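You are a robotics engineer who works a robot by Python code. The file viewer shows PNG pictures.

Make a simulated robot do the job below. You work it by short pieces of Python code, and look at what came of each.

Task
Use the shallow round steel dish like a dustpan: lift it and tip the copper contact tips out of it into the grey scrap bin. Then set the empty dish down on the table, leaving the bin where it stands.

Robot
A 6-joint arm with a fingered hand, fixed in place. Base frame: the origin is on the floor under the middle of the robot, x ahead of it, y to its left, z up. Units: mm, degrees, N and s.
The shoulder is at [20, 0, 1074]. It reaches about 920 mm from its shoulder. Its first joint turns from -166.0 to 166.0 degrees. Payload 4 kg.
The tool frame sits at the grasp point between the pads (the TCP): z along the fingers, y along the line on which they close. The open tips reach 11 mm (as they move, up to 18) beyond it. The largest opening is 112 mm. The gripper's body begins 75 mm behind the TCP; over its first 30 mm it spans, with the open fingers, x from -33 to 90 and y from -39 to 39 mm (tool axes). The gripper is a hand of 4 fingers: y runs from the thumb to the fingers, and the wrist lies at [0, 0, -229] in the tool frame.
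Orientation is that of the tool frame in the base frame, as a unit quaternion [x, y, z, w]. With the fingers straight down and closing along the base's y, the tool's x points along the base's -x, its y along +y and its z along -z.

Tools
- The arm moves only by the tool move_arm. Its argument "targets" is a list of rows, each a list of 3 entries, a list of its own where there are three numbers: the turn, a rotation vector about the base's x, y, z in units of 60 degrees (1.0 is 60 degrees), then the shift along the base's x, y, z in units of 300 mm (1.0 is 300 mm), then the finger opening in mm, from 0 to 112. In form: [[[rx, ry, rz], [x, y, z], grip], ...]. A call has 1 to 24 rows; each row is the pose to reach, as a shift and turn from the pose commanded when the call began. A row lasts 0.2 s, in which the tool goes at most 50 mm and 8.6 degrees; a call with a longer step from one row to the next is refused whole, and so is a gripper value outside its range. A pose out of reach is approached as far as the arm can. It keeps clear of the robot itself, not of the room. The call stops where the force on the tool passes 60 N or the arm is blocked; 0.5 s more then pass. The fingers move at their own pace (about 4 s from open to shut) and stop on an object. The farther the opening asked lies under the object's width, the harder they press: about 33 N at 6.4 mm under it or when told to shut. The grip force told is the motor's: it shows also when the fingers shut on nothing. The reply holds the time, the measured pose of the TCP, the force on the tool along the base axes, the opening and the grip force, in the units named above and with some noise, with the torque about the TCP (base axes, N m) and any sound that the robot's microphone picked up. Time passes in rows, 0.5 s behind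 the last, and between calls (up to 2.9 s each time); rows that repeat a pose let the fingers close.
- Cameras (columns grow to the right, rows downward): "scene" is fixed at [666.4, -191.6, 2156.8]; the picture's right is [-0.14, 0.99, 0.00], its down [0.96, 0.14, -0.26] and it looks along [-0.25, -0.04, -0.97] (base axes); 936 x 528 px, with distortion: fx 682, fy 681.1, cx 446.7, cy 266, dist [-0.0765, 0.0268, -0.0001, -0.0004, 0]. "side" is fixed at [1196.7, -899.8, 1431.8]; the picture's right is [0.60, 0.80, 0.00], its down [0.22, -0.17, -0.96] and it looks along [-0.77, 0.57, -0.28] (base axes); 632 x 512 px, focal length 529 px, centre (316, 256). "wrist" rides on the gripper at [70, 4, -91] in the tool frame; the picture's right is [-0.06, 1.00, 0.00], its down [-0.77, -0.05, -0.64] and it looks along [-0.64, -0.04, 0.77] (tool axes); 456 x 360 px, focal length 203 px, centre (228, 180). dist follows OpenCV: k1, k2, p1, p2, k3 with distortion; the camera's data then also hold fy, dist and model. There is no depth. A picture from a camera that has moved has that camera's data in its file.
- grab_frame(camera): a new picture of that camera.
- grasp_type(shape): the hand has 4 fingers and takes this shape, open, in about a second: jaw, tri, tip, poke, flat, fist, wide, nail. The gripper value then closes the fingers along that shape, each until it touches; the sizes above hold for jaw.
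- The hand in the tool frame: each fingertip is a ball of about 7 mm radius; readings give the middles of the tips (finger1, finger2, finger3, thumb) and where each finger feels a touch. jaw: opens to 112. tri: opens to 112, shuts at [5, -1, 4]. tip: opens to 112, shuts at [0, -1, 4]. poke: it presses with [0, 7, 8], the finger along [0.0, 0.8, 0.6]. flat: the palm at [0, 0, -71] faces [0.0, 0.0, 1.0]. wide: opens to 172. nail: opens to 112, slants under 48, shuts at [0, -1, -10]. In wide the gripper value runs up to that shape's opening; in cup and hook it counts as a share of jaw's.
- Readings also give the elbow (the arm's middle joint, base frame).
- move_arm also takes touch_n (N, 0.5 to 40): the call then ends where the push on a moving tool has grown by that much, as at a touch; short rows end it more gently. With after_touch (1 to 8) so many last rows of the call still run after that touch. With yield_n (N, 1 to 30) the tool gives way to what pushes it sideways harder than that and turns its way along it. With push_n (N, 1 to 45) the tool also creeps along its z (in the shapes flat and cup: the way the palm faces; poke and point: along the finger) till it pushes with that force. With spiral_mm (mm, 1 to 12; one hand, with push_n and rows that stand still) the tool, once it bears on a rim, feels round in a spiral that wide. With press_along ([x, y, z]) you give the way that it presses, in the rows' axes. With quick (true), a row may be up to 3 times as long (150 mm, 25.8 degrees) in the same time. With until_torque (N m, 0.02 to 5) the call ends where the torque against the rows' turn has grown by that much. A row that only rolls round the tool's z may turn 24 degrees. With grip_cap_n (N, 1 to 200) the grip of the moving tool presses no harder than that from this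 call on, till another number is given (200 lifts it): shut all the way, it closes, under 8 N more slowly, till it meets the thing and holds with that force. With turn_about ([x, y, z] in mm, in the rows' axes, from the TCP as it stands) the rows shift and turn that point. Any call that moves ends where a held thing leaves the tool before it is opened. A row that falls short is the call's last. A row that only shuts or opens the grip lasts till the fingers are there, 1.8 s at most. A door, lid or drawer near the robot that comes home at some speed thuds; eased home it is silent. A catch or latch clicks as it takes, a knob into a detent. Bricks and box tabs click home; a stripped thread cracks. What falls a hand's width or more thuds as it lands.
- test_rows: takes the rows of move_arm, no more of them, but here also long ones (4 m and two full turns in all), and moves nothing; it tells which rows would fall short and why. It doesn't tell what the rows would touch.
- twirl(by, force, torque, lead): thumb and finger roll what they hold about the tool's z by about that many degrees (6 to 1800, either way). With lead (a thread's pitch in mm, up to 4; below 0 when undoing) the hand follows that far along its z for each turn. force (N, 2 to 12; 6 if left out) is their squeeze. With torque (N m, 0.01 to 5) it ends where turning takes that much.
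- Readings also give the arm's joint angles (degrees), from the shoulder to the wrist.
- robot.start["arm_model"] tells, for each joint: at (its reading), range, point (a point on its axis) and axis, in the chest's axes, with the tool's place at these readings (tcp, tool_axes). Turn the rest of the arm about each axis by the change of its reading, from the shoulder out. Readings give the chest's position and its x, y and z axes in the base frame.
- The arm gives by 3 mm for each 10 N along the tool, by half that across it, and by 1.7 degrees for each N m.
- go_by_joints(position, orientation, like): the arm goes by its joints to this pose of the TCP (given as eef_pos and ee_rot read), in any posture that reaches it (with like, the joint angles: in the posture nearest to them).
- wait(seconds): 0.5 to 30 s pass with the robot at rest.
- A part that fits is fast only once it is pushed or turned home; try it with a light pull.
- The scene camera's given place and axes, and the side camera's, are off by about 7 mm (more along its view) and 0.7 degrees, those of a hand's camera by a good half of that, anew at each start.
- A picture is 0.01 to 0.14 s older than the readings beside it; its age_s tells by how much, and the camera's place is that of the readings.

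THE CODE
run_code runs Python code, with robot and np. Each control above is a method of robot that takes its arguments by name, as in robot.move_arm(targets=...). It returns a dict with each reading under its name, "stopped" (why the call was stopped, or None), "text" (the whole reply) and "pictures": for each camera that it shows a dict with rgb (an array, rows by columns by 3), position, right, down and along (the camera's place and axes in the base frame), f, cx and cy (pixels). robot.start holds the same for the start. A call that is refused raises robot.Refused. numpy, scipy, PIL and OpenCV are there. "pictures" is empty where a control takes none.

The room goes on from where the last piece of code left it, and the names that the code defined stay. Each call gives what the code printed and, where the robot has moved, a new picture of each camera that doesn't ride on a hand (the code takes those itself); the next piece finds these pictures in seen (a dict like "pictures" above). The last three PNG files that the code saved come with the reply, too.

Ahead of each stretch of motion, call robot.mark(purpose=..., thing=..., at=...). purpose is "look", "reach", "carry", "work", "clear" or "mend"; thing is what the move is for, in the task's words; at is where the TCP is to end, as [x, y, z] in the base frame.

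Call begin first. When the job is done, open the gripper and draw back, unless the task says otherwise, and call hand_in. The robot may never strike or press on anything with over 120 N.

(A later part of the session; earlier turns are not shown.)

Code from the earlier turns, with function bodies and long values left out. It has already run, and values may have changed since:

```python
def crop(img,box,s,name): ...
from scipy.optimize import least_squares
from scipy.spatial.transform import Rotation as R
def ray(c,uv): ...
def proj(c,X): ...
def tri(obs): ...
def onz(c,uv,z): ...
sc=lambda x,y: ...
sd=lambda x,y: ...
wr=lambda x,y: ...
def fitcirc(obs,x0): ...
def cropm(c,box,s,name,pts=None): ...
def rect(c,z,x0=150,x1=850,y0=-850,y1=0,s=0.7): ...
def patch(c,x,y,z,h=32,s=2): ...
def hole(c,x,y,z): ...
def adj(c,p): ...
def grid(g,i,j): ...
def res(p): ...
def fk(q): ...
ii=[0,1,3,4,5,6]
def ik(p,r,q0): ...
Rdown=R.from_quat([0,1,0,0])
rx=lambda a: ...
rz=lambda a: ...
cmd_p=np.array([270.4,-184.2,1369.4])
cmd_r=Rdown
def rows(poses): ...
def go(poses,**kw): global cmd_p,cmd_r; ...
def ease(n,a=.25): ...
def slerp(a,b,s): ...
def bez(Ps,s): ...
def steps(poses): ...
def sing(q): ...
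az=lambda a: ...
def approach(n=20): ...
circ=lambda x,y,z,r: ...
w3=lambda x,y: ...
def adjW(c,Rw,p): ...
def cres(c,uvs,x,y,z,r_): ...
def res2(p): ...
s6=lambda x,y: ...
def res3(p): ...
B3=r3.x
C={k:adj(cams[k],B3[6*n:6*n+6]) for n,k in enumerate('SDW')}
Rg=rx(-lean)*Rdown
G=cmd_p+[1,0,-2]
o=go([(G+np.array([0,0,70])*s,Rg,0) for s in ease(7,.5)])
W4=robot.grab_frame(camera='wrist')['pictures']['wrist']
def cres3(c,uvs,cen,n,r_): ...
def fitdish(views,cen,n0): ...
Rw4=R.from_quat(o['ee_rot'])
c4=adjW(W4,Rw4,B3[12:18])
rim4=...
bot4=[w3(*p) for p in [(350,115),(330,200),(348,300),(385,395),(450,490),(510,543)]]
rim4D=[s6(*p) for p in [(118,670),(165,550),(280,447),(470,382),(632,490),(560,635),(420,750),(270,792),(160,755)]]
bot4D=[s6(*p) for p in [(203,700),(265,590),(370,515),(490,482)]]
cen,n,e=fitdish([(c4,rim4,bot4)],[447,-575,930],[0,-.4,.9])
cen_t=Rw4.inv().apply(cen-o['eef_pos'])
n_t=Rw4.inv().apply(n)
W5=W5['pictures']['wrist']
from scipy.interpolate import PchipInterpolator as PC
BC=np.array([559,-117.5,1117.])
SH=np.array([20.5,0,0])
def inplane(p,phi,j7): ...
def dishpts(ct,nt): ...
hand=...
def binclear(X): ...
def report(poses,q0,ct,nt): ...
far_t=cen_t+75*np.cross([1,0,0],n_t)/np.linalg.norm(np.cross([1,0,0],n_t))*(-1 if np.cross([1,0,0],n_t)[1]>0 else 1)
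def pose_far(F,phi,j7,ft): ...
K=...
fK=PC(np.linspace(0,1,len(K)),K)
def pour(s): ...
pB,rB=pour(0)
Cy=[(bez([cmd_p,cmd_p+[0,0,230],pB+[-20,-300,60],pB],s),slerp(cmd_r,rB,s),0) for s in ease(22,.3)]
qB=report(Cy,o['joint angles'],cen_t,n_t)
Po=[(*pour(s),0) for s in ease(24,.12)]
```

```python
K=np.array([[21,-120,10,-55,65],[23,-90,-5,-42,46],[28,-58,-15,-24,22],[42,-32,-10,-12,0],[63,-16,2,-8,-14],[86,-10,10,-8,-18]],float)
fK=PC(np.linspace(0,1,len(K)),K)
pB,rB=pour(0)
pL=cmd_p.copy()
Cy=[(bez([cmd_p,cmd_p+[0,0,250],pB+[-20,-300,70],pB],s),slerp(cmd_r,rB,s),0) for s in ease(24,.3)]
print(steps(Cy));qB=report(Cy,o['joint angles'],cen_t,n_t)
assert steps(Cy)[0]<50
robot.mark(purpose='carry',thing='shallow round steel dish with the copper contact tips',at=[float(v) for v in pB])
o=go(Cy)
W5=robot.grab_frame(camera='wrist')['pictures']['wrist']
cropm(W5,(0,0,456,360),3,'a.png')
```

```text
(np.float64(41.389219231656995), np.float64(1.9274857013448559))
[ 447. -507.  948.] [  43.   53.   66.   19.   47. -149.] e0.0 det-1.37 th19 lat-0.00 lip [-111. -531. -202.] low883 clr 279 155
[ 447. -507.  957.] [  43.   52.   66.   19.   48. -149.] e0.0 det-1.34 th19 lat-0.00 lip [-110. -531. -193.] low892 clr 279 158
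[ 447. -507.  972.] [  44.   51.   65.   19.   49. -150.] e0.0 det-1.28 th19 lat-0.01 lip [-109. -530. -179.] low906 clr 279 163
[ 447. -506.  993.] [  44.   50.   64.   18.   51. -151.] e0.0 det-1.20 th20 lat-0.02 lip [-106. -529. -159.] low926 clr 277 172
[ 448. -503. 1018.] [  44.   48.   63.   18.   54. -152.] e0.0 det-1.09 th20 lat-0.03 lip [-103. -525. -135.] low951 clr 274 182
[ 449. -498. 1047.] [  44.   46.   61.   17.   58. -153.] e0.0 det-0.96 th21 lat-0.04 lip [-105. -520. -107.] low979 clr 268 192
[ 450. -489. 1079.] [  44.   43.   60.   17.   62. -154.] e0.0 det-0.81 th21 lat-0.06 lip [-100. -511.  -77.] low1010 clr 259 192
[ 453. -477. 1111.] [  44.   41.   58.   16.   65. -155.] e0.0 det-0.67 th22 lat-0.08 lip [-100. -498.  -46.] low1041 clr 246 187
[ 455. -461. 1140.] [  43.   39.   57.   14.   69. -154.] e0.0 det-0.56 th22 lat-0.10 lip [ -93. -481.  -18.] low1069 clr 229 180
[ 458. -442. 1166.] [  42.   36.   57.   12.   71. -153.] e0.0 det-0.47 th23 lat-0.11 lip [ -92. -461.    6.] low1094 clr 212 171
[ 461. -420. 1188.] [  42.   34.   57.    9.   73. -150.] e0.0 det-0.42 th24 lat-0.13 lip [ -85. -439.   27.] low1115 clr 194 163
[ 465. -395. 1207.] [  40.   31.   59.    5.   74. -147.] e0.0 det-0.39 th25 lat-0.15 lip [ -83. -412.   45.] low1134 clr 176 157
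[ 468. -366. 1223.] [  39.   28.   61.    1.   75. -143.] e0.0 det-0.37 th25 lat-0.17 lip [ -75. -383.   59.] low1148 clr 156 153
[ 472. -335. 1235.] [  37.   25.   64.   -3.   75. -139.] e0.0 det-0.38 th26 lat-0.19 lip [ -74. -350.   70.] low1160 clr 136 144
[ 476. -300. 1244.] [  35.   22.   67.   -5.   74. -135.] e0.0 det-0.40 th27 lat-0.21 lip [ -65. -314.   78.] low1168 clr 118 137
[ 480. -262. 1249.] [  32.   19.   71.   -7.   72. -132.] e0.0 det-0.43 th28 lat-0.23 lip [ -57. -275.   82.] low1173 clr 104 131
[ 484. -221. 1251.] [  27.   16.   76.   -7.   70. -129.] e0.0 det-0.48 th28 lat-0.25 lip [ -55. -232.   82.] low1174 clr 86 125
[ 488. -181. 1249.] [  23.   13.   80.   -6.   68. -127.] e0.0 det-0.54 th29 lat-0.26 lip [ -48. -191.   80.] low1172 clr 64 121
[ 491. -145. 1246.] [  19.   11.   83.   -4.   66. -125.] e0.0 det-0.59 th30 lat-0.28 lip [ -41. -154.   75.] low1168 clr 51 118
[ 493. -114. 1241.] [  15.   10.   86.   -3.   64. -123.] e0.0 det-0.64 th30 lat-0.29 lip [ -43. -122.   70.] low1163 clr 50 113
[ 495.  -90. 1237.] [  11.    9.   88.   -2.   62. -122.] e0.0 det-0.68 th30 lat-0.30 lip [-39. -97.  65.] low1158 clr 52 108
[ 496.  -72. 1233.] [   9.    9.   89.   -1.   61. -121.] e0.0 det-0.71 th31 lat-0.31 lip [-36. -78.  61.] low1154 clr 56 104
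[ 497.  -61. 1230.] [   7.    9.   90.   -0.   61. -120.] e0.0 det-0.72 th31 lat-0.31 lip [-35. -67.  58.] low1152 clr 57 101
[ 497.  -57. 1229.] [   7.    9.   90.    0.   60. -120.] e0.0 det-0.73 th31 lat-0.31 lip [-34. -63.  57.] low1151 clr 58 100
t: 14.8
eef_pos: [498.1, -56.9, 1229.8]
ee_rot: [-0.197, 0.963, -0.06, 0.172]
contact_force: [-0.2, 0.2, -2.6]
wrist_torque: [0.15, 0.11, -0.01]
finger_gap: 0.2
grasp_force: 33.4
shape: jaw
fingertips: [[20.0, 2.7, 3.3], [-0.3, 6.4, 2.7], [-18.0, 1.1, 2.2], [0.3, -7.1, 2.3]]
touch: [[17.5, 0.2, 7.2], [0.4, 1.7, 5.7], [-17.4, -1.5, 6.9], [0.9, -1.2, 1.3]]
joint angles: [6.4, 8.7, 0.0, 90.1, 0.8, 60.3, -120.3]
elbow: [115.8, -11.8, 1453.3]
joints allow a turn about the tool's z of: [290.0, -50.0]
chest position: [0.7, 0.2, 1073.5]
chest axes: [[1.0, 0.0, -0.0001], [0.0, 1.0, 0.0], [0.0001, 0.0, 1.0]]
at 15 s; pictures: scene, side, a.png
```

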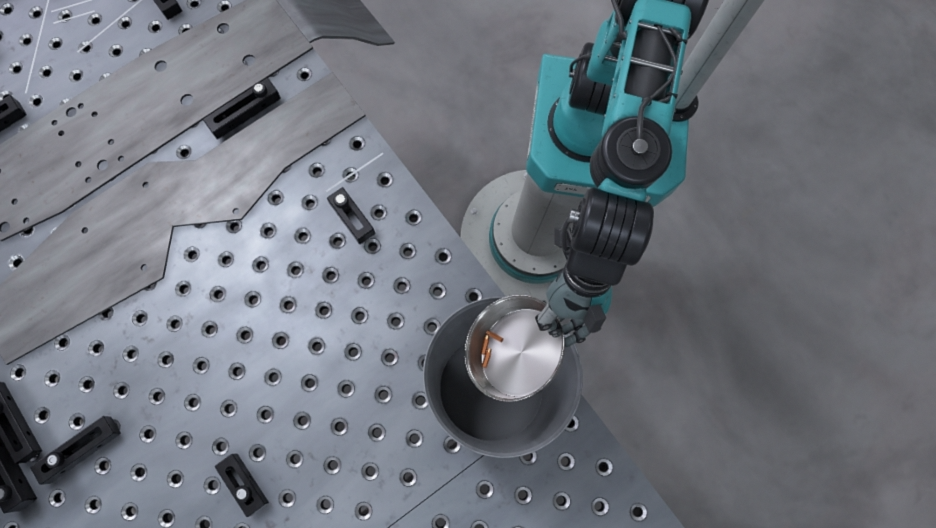

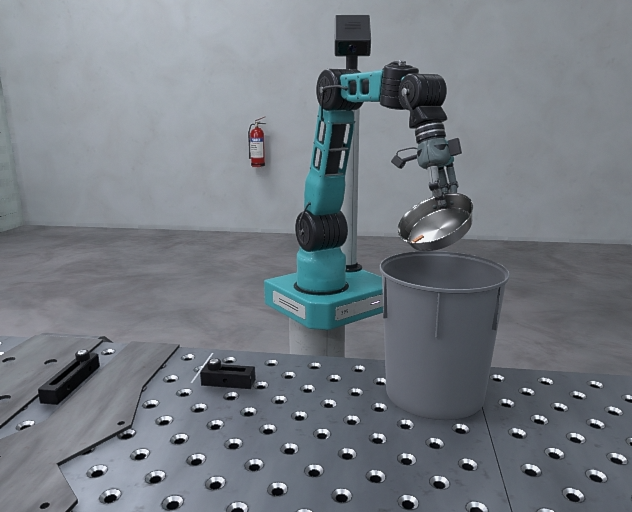

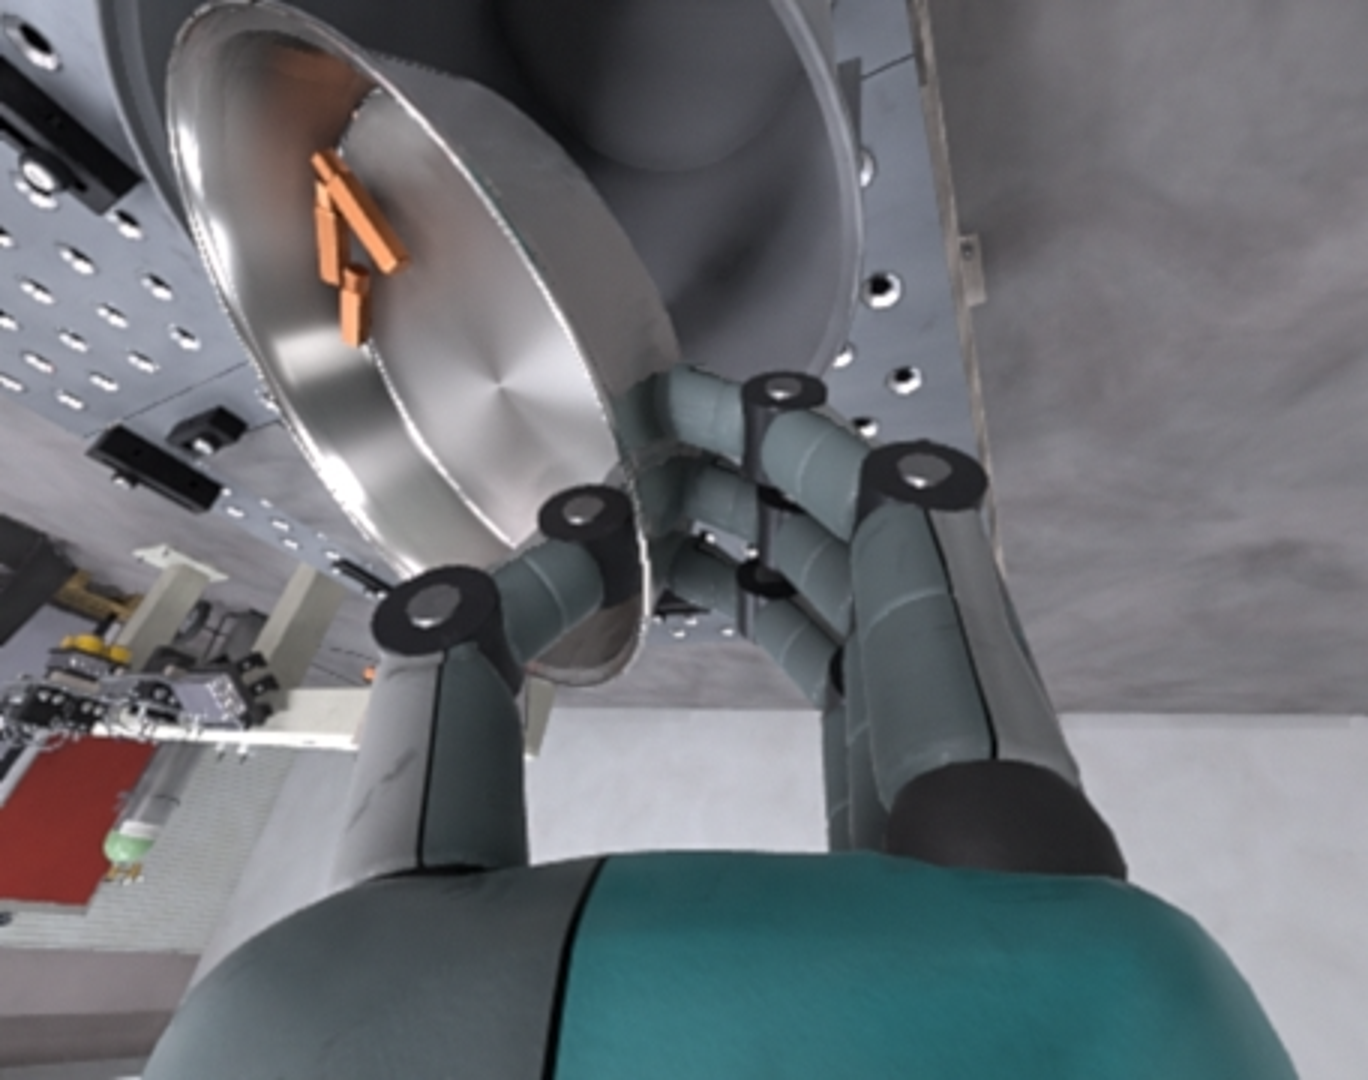

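```python
c5=adjW(W5,R.from_quat(o['ee_rot']),B3[12:18])
X=onz(c5,np.array([w3(*p) for p in [(103,10),(125,110),(165,200),(795,5),(845,110),(863,230),(845,340)]]),1115)
rad=np.hypot(*(X[:,:2]-BC[:2]).T);print(rad)
def dishpts(ct,nt):
    e1=np.cross(nt,[1,0,0]);e1/=np.linalg.norm(e1);e2=np.cross(nt,e1);a=np.linspace(0,2*np.pi,73)
    cc=np.outer(np.cos(a),e1)+np.outer(np.sin(a),e2)
    return np.r_[ct+76*cc,ct-20*nt+70*cc,ct-42*nt+64*cc]
Po=[(*pour(s),0) for s in ease(24,.12)]
print(steps(Po));report(Po,o['joint angles'],cen_t,n_t)
tt=robot.test_rows(targets=rows(Po))['text'];print(tt)
assert np.all(np.abs(rad-120)<12) and steps(Po)[1]<8.6 and 'every row is in reach' in tt
assert min(binclear(r_.apply(dishpts(cen_t,n_t))+p) for p,r_,g in Po)>22
robot.mark(purpose='work',thing='tip the copper contact tips from the steel dish into the grey scrap bin',at=[float(v) for v in Po[-1][0]])
o=go(Po)
W6=robot.grab_frame(camera='wrist')['pictures']['wrist']
cropm(W6,(0,0,456,360),3,'a.png')
```

```text
[119.25 120.58 122.43 117.63 118.66 118.73 119.86]
(np.float64(11.806961115636076), np.float64(7.916819350635461))
[ 499.  -56. 1230.] [   7.    9.   90.    0.   60. -119.] e0.0 det-0.73 th31 lat-0.31 lip [-35. -62.  57.] low1144 clr 51 100
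[ 502.  -52. 1230.] [   6.    9.   89.    0.   60. -115.] e0.0 det-0.73 th33 lat-0.33 lip [-37. -58.  54.] low1142 clr 50 101
[ 509.  -46. 1230.] [   5.   10.   88.    0.   60. -109.] e0.0 det-0.74 th35 lat-0.35 lip [-41. -52.  50.] low1139 clr 49 101
[ 517.  -41. 1231.] [   5.   11.   87.    0.   60. -102.] e0.0 det-0.75 th37 lat-0.37 lip [-44. -44.  45.] low1136 clr 48 102
[ 526.  -37. 1231.] [  4.  12.  86.   0.  60. -95.] e0.0 det-0.77 th40 lat-0.38 lip [-47. -35.  40.] low1133 clr 46 103
[ 536.  -34. 1232.] [  4.  13.  85.   0.  59. -87.] e0.0 det-0.78 th43 lat-0.39 lip [-48. -26.  35.] low1129 clr 45 104
[ 546.  -32. 1233.] [  4.  14.  83.   0.  59. -80.] e0.0 det-0.80 th46 lat-0.40 lip [-49. -17.  29.] low1126 clr 43 105
[ 556.  -32. 1233.] [  3.  15.  82.   0.  58. -72.] e0.0 det-0.82 th49 lat-0.40 lip [-44. -11.  24.] low1123 clr 40 106
[ 566.  -35. 1234.] [  4.  16.  81.   0.  57. -64.] e0.0 det-0.86 th53 lat-0.40 lip [-43.  -3.  18.] low1120 clr 39 106
[ 574.  -39. 1235.] [  4.  16.  81.   0.  55. -57.] e0.0 det-0.90 th56 lat-0.40 lip [-41.   5.  13.] low1117 clr 38 107
[ 581.  -45. 1237.] [  5.  16.  82.   0.  52. -50.] e0.0 det-0.97 th60 lat-0.39 lip [-33.   5.   8.] low1115 clr 37 108
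[ 585.  -52. 1238.] [  5.  15.  84.   0.  47. -44.] e0.0 det-1.07 th65 lat-0.39 lip [-29.  11.   3.] low1113 clr 37 109
[ 586.  -59. 1240.] [  6.  13.  88.   0.  41. -38.] e0.0 det-1.17 th70 lat-0.37 lip [-24.  15.  -2.] low1112 clr 37 111
[ 584.  -67. 1242.] [  7.  12.  92.   0.  35. -33.] e0.0 det-1.25 th74 lat-0.36 lip [-18.  12.  -5.] low1112 clr 38 113
[ 580.  -74. 1243.] [  7.  10.  97.   0.  28. -28.] e0.0 det-1.30 th80 lat-0.34 lip [-13.  14.  -9.] low1108 clr 39 114
[ 574.  -80. 1244.] [  8.   7. 102.   0.  20. -24.] e0.0 det-1.32 th85 lat-0.31 lip [ -8.  16. -12.] low1105 clr 40 110
[ 567.  -85. 1244.] [  9.   5. 108.   0.  11. -20.] e0.0 det-1.28 th91 lat-0.28 lip [ -3.  11. -15.] low1102 clr 40 104
[ 557.  -89. 1243.] [  9.   3. 114.   0.   1. -17.] e0.0 det-1.19 th97 lat-0.25 lip [  1.  11. -17.] low1100 clr 40 98
[ 547.  -91. 1241.] [ 10.   2. 120.   0.  -9. -15.] e0.0 det-1.05 th102 lat-0.23 lip [  4.  11. -18.] low1099 clr 40 91
[ 536.  -92. 1238.] [ 10.   1. 126.   0. -19. -13.] e0.0 det-0.87 th108 lat-0.21 lip [  7.  11. -19.] low1098 clr 40 83
[ 525.  -93. 1234.] [ 10.   1. 132.   0. -30. -11.] e0.0 det-0.68 th113 lat-0.19 lip [  9.   5. -20.] low1097 clr 39 74
[ 516.  -93. 1229.] [ 11.   2. 136.   0. -40. -10.] e0.0 det-0.49 th118 lat-0.18 lip [ 11.   5. -20.] low1097 clr 38 65
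[ 510.  -92. 1226.] [ 11.   3. 139.   0. -47. -10.] e0.0 det-0.38 th121 lat-0.17 lip [ 12.   5. -20.] low1097 clr 37 60
[ 508.  -92. 1225.] [ 11.   3. 140.   0. -49. -10.] e0.0 det-0.34 th122 lat-0.17 lip [ 12.   5. -20.] low1097 clr 37 58
every row is in reach
fingertips at the last pose, as now bent (base frame): [[515.0, -73.0, 1225.0], [512.0, -91.0, 1232.0], [507.0, -110.0, 1230.0], [510.0, -93.0, 1219.0]]
t: 20.0
eef_pos: [508.4, -91.6, 1225.9]
ee_rot: [0.521, 0.515, 0.387, 0.56]
contact_force: [0.1, 0.7, -3.0]
wrist_torque: [0.07, 0.04, 0.0]
finger_gap: 0.0
grasp_force: 33.1
shape: jaw
fingertips: [[19.5, 3.3, 2.0], [-0.3, 5.0, 4.0], [-18.1, 0.6, 2.1], [-0.1, -5.8, 2.0]]
touch: [[18.7, -0.4, 1.8], [-0.8, 1.0, 3.5], [-18.3, -3.9, 1.9], [-0.2, -2.0, 3.1]]
joint angles: [10.8, 2.8, 0.0, 140.0, -0.3, -48.5, -10.3]
elbow: [73.0, -10.8, 1461.4]
joints allow a turn about the tool's z of: [180.0, -160.0]
chest position: [0.7, 0.2, 1073.5]
chest axes: [[1.0, 0.0, 0.0], [0.0, 1.0, 0.0], [0.0, 0.0, 1.0]]
heard: thud, thud, thud
at 20 s; pictures: scene, side, a.png
```

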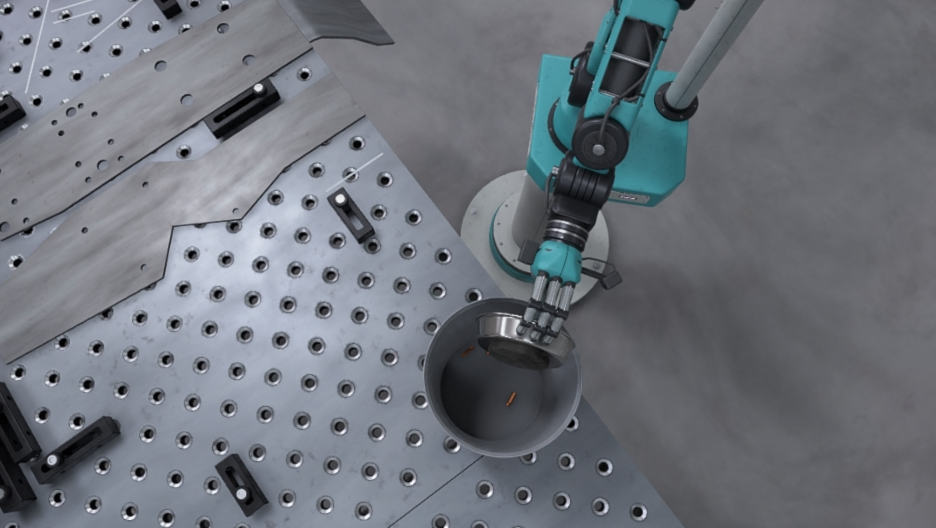

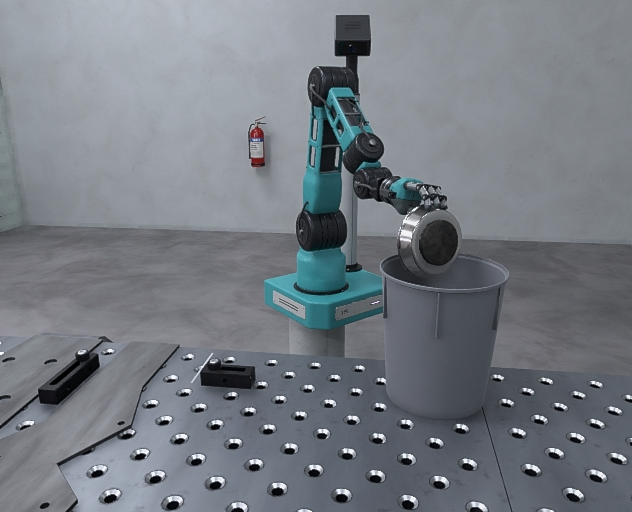

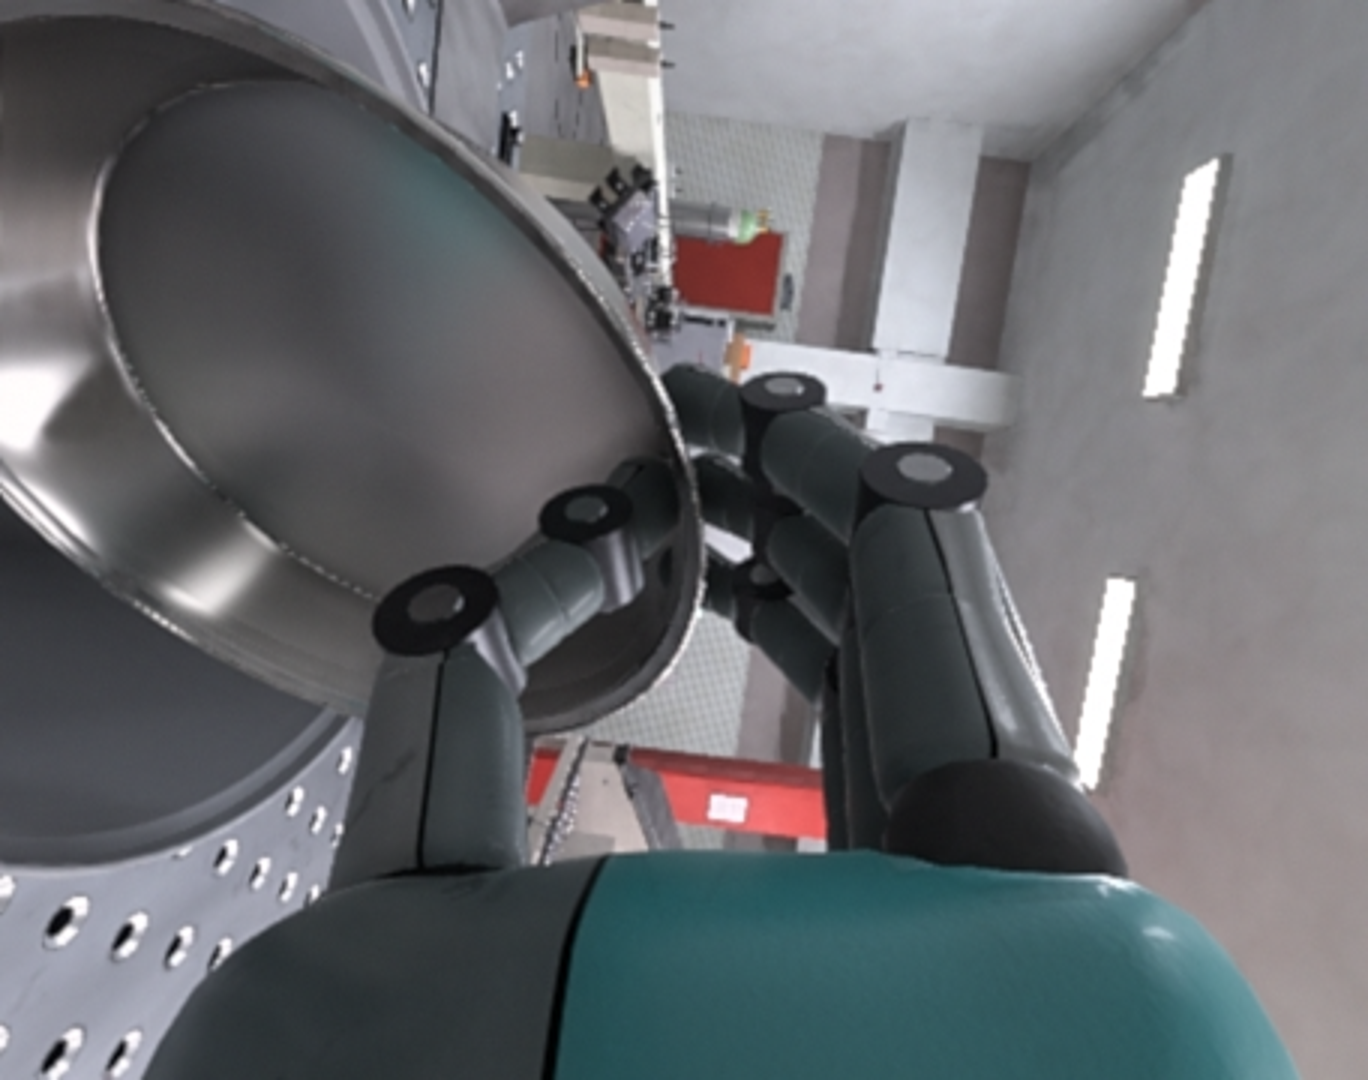

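```python
cropm(seen['scene'],(410,280,600,470),5,'a.png')
def sagged(a):
    Q=rx(a);pv=np.array([0,0,3.]);return Q.apply(cen_t-pv)+pv,Q.apply(n_t)
for a in(-10,0,24):print(a,sagged(a))
pE=G+[0,0,55]
p0_,r0_=cmd_p.copy(),cmd_r
dR=Rg*inplane(pE,13,-140).inv();print(np.degrees(dR.as_rotvec()))
sm=lambda x:(lambda u:u*u*(3-2*u))(np.clip(x,0,1))
Kb=np.array([[0,*p0_,86,-10],[.17,532,-108,1272,60,-26],[.34,520,-190,1282,38,-58],[.5,485,-330,1240,26,-96],[.66,458,-450,1140,19,-124],[.83,448,-502,1025,15,-137],[1,*pE,13,-140]])
fb=PC(Kb[:,0],Kb[:,1:])
def back(s):
    k=fb(s);return k[:3],R.from_rotvec(dR.as_rotvec()*sm((s-.55)/.45))*inplane(k[:3],k[3],k[4]),0
Bk=[back(s) for s in ease(24,.15)]
print(steps(Bk));report(Bk,o['joint angles'],cen_t,n_t)
for a in(-10,0,12,24):print(a,np.array([binclear(r_.apply(dishpts(*sagged(a)))+p) for p,r_,g in Bk]).round(0))
```

```text
-10 (array([ -0.56, -57.6 ,  40.17]), array([-0.02, -0.73, -0.68]))
0 (array([ -0.56, -63.18,  29.61]), array([-0.02, -0.6 , -0.8 ]))
24 (array([ -0.56, -68.54,   1.61]), array([-0.02, -0.22, -0.97]))
[-8.01  8.25 -1.35]
(np.float64(52.50007923841926), np.float64(10.31026658245974))
[ 510.  -92. 1228.] [ 11.   2. 139.   0. -46. -10.] e0.0 det-0.39 th121 lat-0.18 lip [ 11.  11. -19.] low1098 clr 38 61
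[ 514.  -92. 1235.] [ 11.   1. 136.   0. -38. -12.] e0.0 det-0.52 th118 lat-0.20 lip [  8.  10. -15.] low1102 clr 41 71
[ 521.  -94. 1247.] [ 11.  -1. 130.   0. -25. -14.] e0.0 det-0.72 th112 lat-0.24 lip [ 1.  4. -7.] low1110 clr 49 86
[ 528.  -99. 1261.] [ 11.  -2. 122.   0.  -9. -19.] e0.0 det-0.95 th104 lat-0.30 lip [-11.  -1.   4.] low1121 clr 56 105
[ 532. -106. 1271.] [ 12.  -1. 114.   0.   5. -24.] e0.0 det-1.08 th96 lat-0.36 lip [-26. -16.  14.] low1131 clr 53 120
[ 531. -117. 1275.] [ 13.   0. 107.   0.  18. -31.] e0.0 det-1.13 th87 lat-0.42 lip [-45. -32.  22.] low1139 clr 44 131
[ 528. -139. 1279.] [ 15.   3. 100.   0.  30. -40.] e0.0 det-1.11 th78 lat-0.48 lip [-67. -60.  32.] low1149 clr 36 141
[ 524. -168. 1281.] [ 18.   6.  92.   0.  40. -50.] e0.0 det-1.02 th70 lat-0.51 lip [-87. -96.  45.] low1158 clr 42 147
[ 518. -199. 1282.] [ 22.   9.  86.   0.  49. -61.] e0.0 det-0.92 th62 lat-0.52 lip [-102. -141.   56.] low1163 clr 49 144
[ 509. -240. 1273.] [ 26.  12.  81.   0.  54. -73.] e0.0 det-0.84 th54 lat-0.51 lip [-119. -189.   60.] low1162 clr 70 141
[ 496. -286. 1258.] [ 31.  16.  77.   0.  58. -85.] e0.0 det-0.79 th47 lat-0.48 lip [-134. -249.   57.] low1154 clr 99 133
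[ 485. -330. 1240.] [ 35.  20.  74.   0.  61. -96.] e0.0 det-0.76 th41 lat-0.44 lip [-144. -303.   50.] low1143 clr 127 137
[ 475. -371. 1216.] [  39.   24.   70.    0.   62. -106.] e0.0 det-0.76 th36 lat-0.38 lip [-151. -353.   34.] low1124 clr 153 144
[ 466. -412. 1183.] [  42.   29.   68.    1.   62. -116.] e0.0 det-0.79 th32 lat-0.33 lip [-151. -405.    8.] low1096 clr 183 156
[ 459. -444. 1149.] [  44.   33.   66.    4.   61. -125.] e0.0 det-0.85 th29 lat-0.27 lip [-148. -447.  -20.] low1066 clr 211 173
[ 455. -465. 1116.] [  45.   37.   65.    7.   60. -132.] e0.0 det-0.91 th26 lat-0.21 lip [-143. -475.  -48.] low1037 clr 234 184
[ 451. -484. 1082.] [  45.   41.   64.   10.   58. -139.] e0.0 det-0.98 th23 lat-0.16 lip [-138. -499.  -77.] low1006 clr 253 194
[ 449. -497. 1048.] [  45.   44.   64.   13.   55. -143.] e0.0 det-1.07 th22 lat-0.11 lip [-131. -516. -107.] low975 clr 266 199
[ 448. -503. 1017.] [  44.   47.   65.   16.   53. -146.] e0.0 det-1.17 th20 lat-0.07 lip [-125. -524. -136.] low946 clr 272 185
[ 447. -505.  989.] [  44.   49.   66.   18.   50. -148.] e0.0 det-1.26 th19 lat-0.04 lip [-118. -528. -163.] low919 clr 275 170
[ 447. -507.  962.] [  43.   52.   66.   19.   47. -148.] e0.0 det-1.35 th19 lat-0.02 lip [-111. -530. -188.] low893 clr 277 159
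[ 447. -507.  944.] [  43.   53.   67.   19.   46. -148.] e0.0 det-1.41 th19 lat-0.00 lip [-111. -531. -206.] low875 clr 278 154
[ 447. -507.  933.] [  43.   54.   67.   18.   45. -148.] e0.0 det-1.44 th19 lat-0.00 lip [-105. -531. -217.] low864 clr 278 151
[ 447. -508.  930.] [  43.   54.   67.   18.   45. -148.] e0.0 det-1.45 th19 lat0.00 lip [-105. -531. -220.] low861 clr 278 150
-10 [ 42.  45.  53.  60.  58.  49.  37.  36.  42.  58.  91. 123. 150. 179. 207. 229. 248. 262. 268. 271. 273. 273. 273. 273.]
0 [ 38.  41.  49.  56.  53.  44.  36.  42.  49.  70.  99. 127. 153. 183. 211. 234. 253. 266. 272. 275. 277. 278. 278. 278.]
12 [ 31.  34.  42.  48.  44.  39.  43.  48.  61.  82. 107. 132. 158. 188. 217. 237. 254. 267. 272. 274. 275. 276. 276. 276.]
24 [ 22.  25.  32.  36.  36.  41.  48.  59.  75.  93. 113. 136. 162. 193. 217. 233. 251. 263. 269. 270. 272. 272. 272. 272.]
at 20 s; pictures: a.png
```

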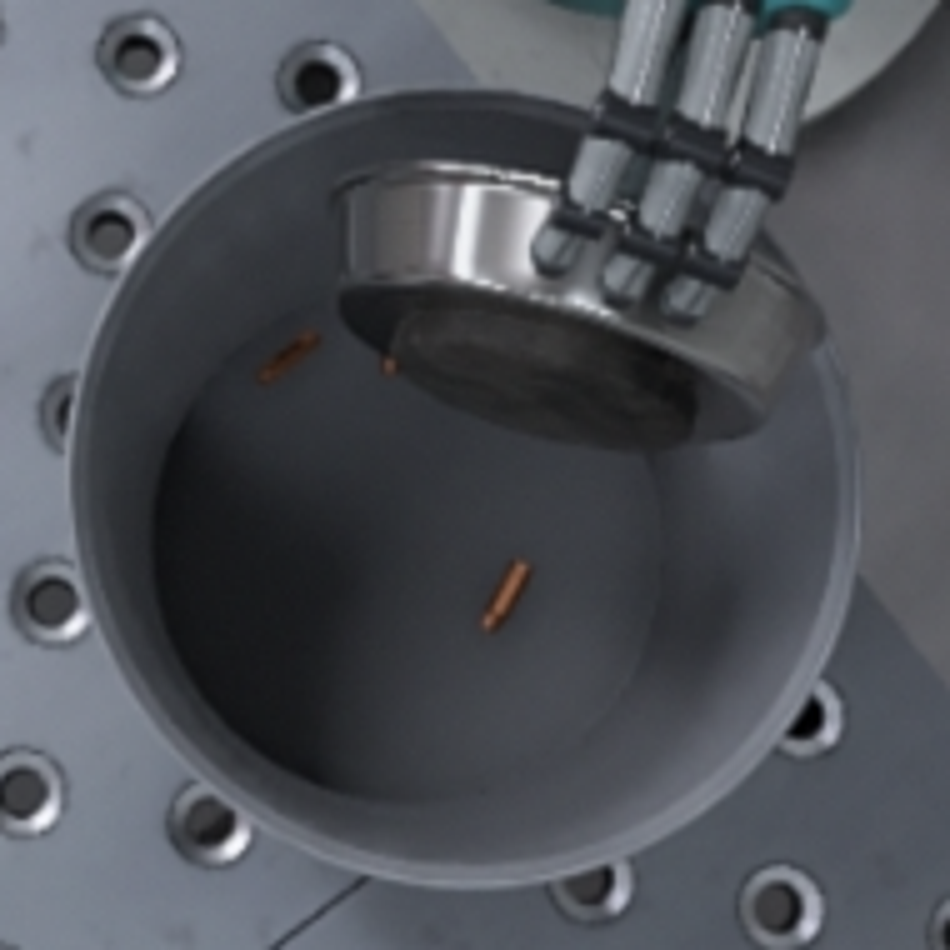

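```python
Kb=np.array([[0,*p0_,86,-10],[.17,540,-106,1272,56,-22],[.34,530,-185,1275,33,-54],[.5,490,-325,1230,24,-92],[.66,458,-450,1130,18,-122],[.83,448,-502,1020,14.5,-137],[1,*pE,13,-140]])
fb=PC(Kb[:,0],Kb[:,1:])
ss=np.linspace(0,.92,400);pp=[back(s) for s in ss]
dl=[0]+[(( np.linalg.norm(a[0]-b[0])/48)**4+(np.degrees((a[1]*b[1].inv()).magnitude())/8.4)**4)**.25 for a,b in zip(pp,pp[1:])]
cl=np.cumsum(dl);print(cl[-1])
v=np.r_[.25,.55,.85,np.ones(18),.85,.55,.25];Ltot=min(cl[-1],v.sum())
Bk=[back(s) for s in np.interp(np.cumsum(v)/v.sum()*Ltot,cl,ss)]
print(steps(Bk));report(Bk,o['joint angles'],cen_t,n_t)
mc=min(binclear(r_.apply(dishpts(*sagged(a)))+p) for p,r_,g in Bk for a in(-10,0,12,24));print(mc)
tt=robot.test_rows(targets=rows(Bk))['text'];print(tt)
assert mc>20 and 'every row is in reach' in tt
robot.mark(purpose='carry',thing='empty steel dish',at=[float(v) for v in G])
o=go(Bk)
W7=robot.grab_frame(camera='wrist')['pictures']['wrist']
cropm(W7,(0,0,456,360),3,'a.png')
```

```text
19.451355290044628
(np.float64(41.848201062461264), np.float64(7.665077284350737))
[ 511.  -92. 1229.] [ 11.   2. 138.   0. -44. -10.] e0.0 det-0.42 th120 lat-0.18 lip [ 11.   5. -18.] low1099 clr 38 63
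[ 517.  -92. 1237.] [ 11.   0. 134.   0. -34. -11.] e0.0 det-0.58 th116 lat-0.18 lip [  7.   5. -14.] low1103 clr 41 74
[ 526.  -94. 1250.] [ 11.  -1. 127.   0. -20. -13.] e0.0 det-0.81 th110 lat-0.21 lip [ 1.  9. -6.] low1111 clr 48 91
[ 534.  -98. 1262.] [ 11.  -1. 119.   0.  -5. -16.] e0.0 det-1.01 th102 lat-0.25 lip [-9.  2.  3.] low1120 clr 57 109
[ 539. -103. 1270.] [ 11.   0. 112.   0.   8. -19.] e0.0 det-1.13 th95 lat-0.29 lip [-21.  -8.  11.] low1128 clr 58 122
[ 540. -109. 1273.] [ 12.   2. 105.   0.  20. -24.] e0.0 det-1.16 th88 lat-0.33 lip [-38. -14.  16.] low1133 clr 51 131
[ 539. -121. 1274.] [ 13.   4.  99.   0.  29. -30.] e0.0 det-1.14 th81 lat-0.37 lip [-54. -34.  21.] low1138 clr 41 137
[ 537. -137. 1274.] [ 15.   6.  94.   0.  38. -36.] e0.0 det-1.07 th74 lat-0.40 lip [-69. -53.  28.] low1145 clr 33 143
[ 534. -156. 1275.] [ 17.   8.  88.   0.  46. -44.] e0.0 det-0.98 th68 lat-0.42 lip [-82. -83.  36.] low1149 clr 35 147
[ 531. -179. 1275.] [ 19.  11.  83.   0.  52. -52.] e0.0 det-0.87 th62 lat-0.44 lip [ -94. -111.   45.] low1153 clr 36 144
[ 525. -206. 1273.] [ 22.  13.  79.   0.  57. -61.] e0.0 det-0.78 th57 lat-0.45 lip [-104. -150.   51.] low1155 clr 43 138
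[ 516. -239. 1264.] [ 26.  15.  77.   0.  60. -70.] e0.0 det-0.74 th52 lat-0.45 lip [-117. -187.   51.] low1152 clr 59 132
[ 506. -273. 1252.] [ 29.  17.  75.   0.  61. -79.] e0.0 det-0.73 th48 lat-0.44 lip [-128. -232.   47.] low1145 clr 80 126
[ 495. -308. 1238.] [ 33.  20.  74.   0.  62. -88.] e0.0 det-0.73 th44 lat-0.42 lip [-138. -275.   40.] low1136 clr 102 122
[ 485. -342. 1221.] [ 36.  23.  72.   0.  62. -96.] e0.0 det-0.74 th40 lat-0.39 lip [-145. -318.   31.] low1124 clr 125 130
[ 477. -375. 1200.] [  39.   26.   70.    0.   63. -104.] e0.0 det-0.76 th37 lat-0.36 lip [-150. -358.   16.] low1106 clr 150 135
[ 468. -407. 1175.] [  42.   29.   68.    1.   62. -112.] e0.0 det-0.80 th33 lat-0.32 lip [-155. -396.   -3.] low1085 clr 176 148
[ 461. -436. 1147.] [  44.   33.   67.    3.   61. -120.] e0.0 det-0.84 th30 lat-0.27 lip [-153. -435.  -26.] low1061 clr 204 166
[ 456. -461. 1114.] [  45.   37.   65.    6.   60. -129.] e0.0 det-0.91 th27 lat-0.22 lip [-147. -468.  -52.] low1033 clr 229 181
[ 452. -481. 1079.] [  45.   41.   64.   10.   58. -137.] e0.0 det-0.98 th24 lat-0.16 lip [-140. -496.  -82.] low1001 clr 250 193
[ 449. -498. 1041.] [  45.   45.   64.   14.   55. -143.] e0.0 det-1.07 th22 lat-0.10 lip [-132. -517. -116.] low967 clr 267 197
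[ 448. -503. 1005.] [  44.   48.   65.   16.   52. -147.] e0.0 det-1.19 th20 lat-0.06 lip [-119. -526. -149.] low933 clr 273 181
[ 447. -505.  981.] [  44.   50.   66.   18.   50. -148.] e0.0 det-1.28 th19 lat-0.03 lip [-118. -528. -171.] low911 clr 275 167
[ 447. -506.  970.] [  44.   51.   66.   18.   48. -148.] e0.0 det-1.31 th19 lat-0.02 lip [-112. -530. -181.] low900 clr 276 163
22.395295292209
every row is in reach
fingertips at the last pose, as now bent (base frame): [[429.0, -503.0, 968.0], [448.0, -502.0, 965.0], [466.0, -507.0, 969.0], [447.0, -512.0, 971.0]]
t: 25.3
eef_pos: [446.2, -506.5, 969.5]
ee_rot: [0.007, 0.988, -0.152, 0.01]
contact_force: [0.2, 0.2, -2.5]
wrist_torque: [0.15, -0.02, 0.01]
finger_gap: 0.0
grasp_force: 32.7
shape: jaw
fingertips: [[18.8, 1.6, 2.5], [0.2, 4.6, 2.4], [-18.1, 0.6, 2.1], [-0.3, -7.1, 2.9]]
touch: [[17.4, -1.3, 6.6], [0.2, 0.9, 4.8], [-16.6, -2.4, 6.2], [-0.6, -3.2, 1.1]]
joint angles: [43.7, 51.0, 0.0, 66.0, 18.1, 48.5, -147.8]
elbow: [251.4, -221.2, 1289.8]
joints allow a turn about the tool's z of: [320.0, -20.0]
chest position: [0.7, 0.2, 1073.5]
chest axes: [[1.0, 0.0, 0.0], [0.0, 1.0, 0.0], [0.0, 0.0, 1.0]]
at 25 s; pictures: scene, side, a.png
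```

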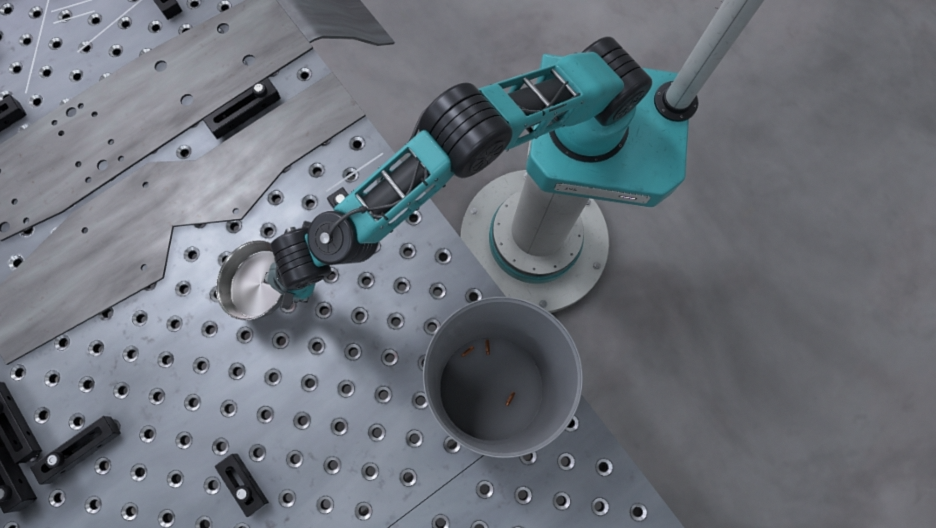

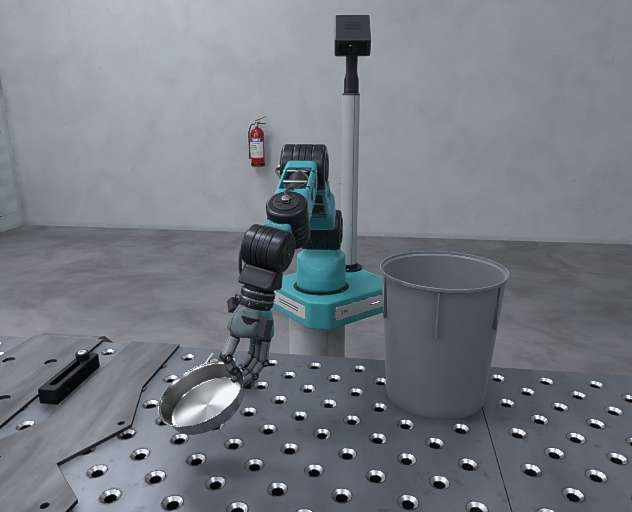

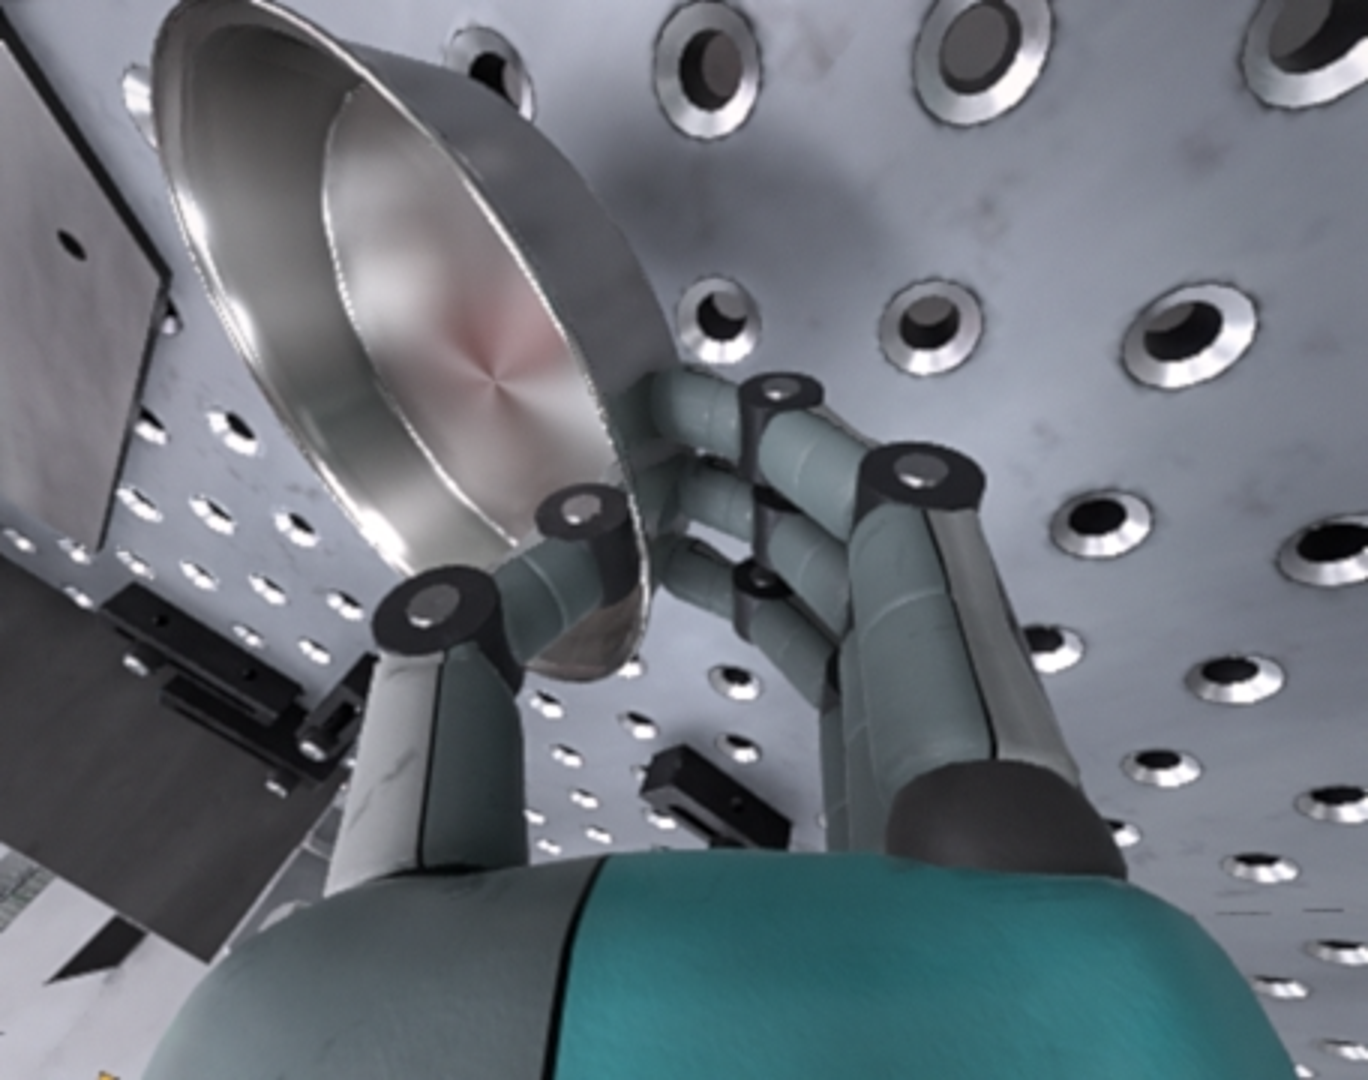

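```python
Rw7=R.from_quat(o['ee_rot']);c7=adjW(W7,Rw7,B3[12:18])
rim7=[w3(*p) for p in [(175,10),(151,90),(175,215),(240,365),(325,497),(632,660),(652,590),(607,410),(520,255),(420,125),(320,33)]]
bot7=[w3(*p) for p in [(345,102),(324,190),(345,300),(385,392),(450,485),(510,540)]]
cen,n,e=fitdish([(c7,rim7,bot7)],[447,-575,960],[0,-.3,.95]);print(cen,n,e,np.degrees(np.arccos(n[2])))
pv=np.array(o['eef_pos'])+Rw7.apply([0,0,3]);dep=(cen-pv)@n;dep0=(cen_t-[0,0,3])@n_t;print(dep,dep0)
assert abs(dep-dep0)<4
GE=G+[0,2,max(0,dep0-dep)]
p_a,r_a=cmd_p.copy(),cmd_r
hs=[90,80,67,55,45,37,30,23,17,11,6,2.5,0];hs=np.array(hs)*(p_a[2]-GE[2])/95
Dn=[(GE+[0,np.interp(h,[0,10,20,36,55,95],[0,-2.5,-6,-13,-12,p_a[1]-GE[1]]),h],slerp(r_a,Rg,min(1,(k+1)/5)),0) for k,h in enumerate(hs)]
robot.mark(purpose='carry',thing='empty steel dish',at=[float(v) for v in GE])
o=go(Dn)
W8=robot.grab_frame(camera='wrist')['pictures']['wrist']
cropm(W8,(0,0,456,360),3,'a.png')
cropm(robot.grab_frame(camera='side')['pictures']['side'],(140,330,300,490),6,'b.png')
```

```text
[ 444.23 -575.74  961.52] [-0.01 -0.33  0.94] 0.6868695724215074 19.342560097632415
17.813336710529438 16.71894022268434
t: 28.3
eef_pos: [446.0, -504.9, 875.6]
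ee_rot: [0.002, 0.988, -0.157, 0.0]
contact_force: [-0.3, 0.0, -1.0]
wrist_torque: [-0.05, -0.07, 0.01]
finger_gap: 0.5
grasp_force: 33.3
shape: jaw
fingertips: [[18.8, 1.6, 2.5], [0.3, 5.1, 3.6], [-18.5, 0.6, 1.6], [0.1, -6.5, 2.3]]
touch: [[19.7, -2.5, 2.1], [0.7, 1.2, 4.2], [-18.2, -2.5, 1.7], [-0.3, -1.3, 1.8]]
joint angles: [43.4, 58.3, 0.0, 69.6, 16.7, 38.3, -145.2]
elbow: [273.7, -237.4, 1247.8]
joints allow a turn about the tool's z of: [310.0, -20.0]
chest position: [0.7, 0.2, 1073.5]
chest axes: [[1.0, 0.0, 0.0], [0.0, 1.0, 0.0], [0.0, 0.0, 1.0]]
at 28 s; pictures: scene, side, a.png, b.png
```

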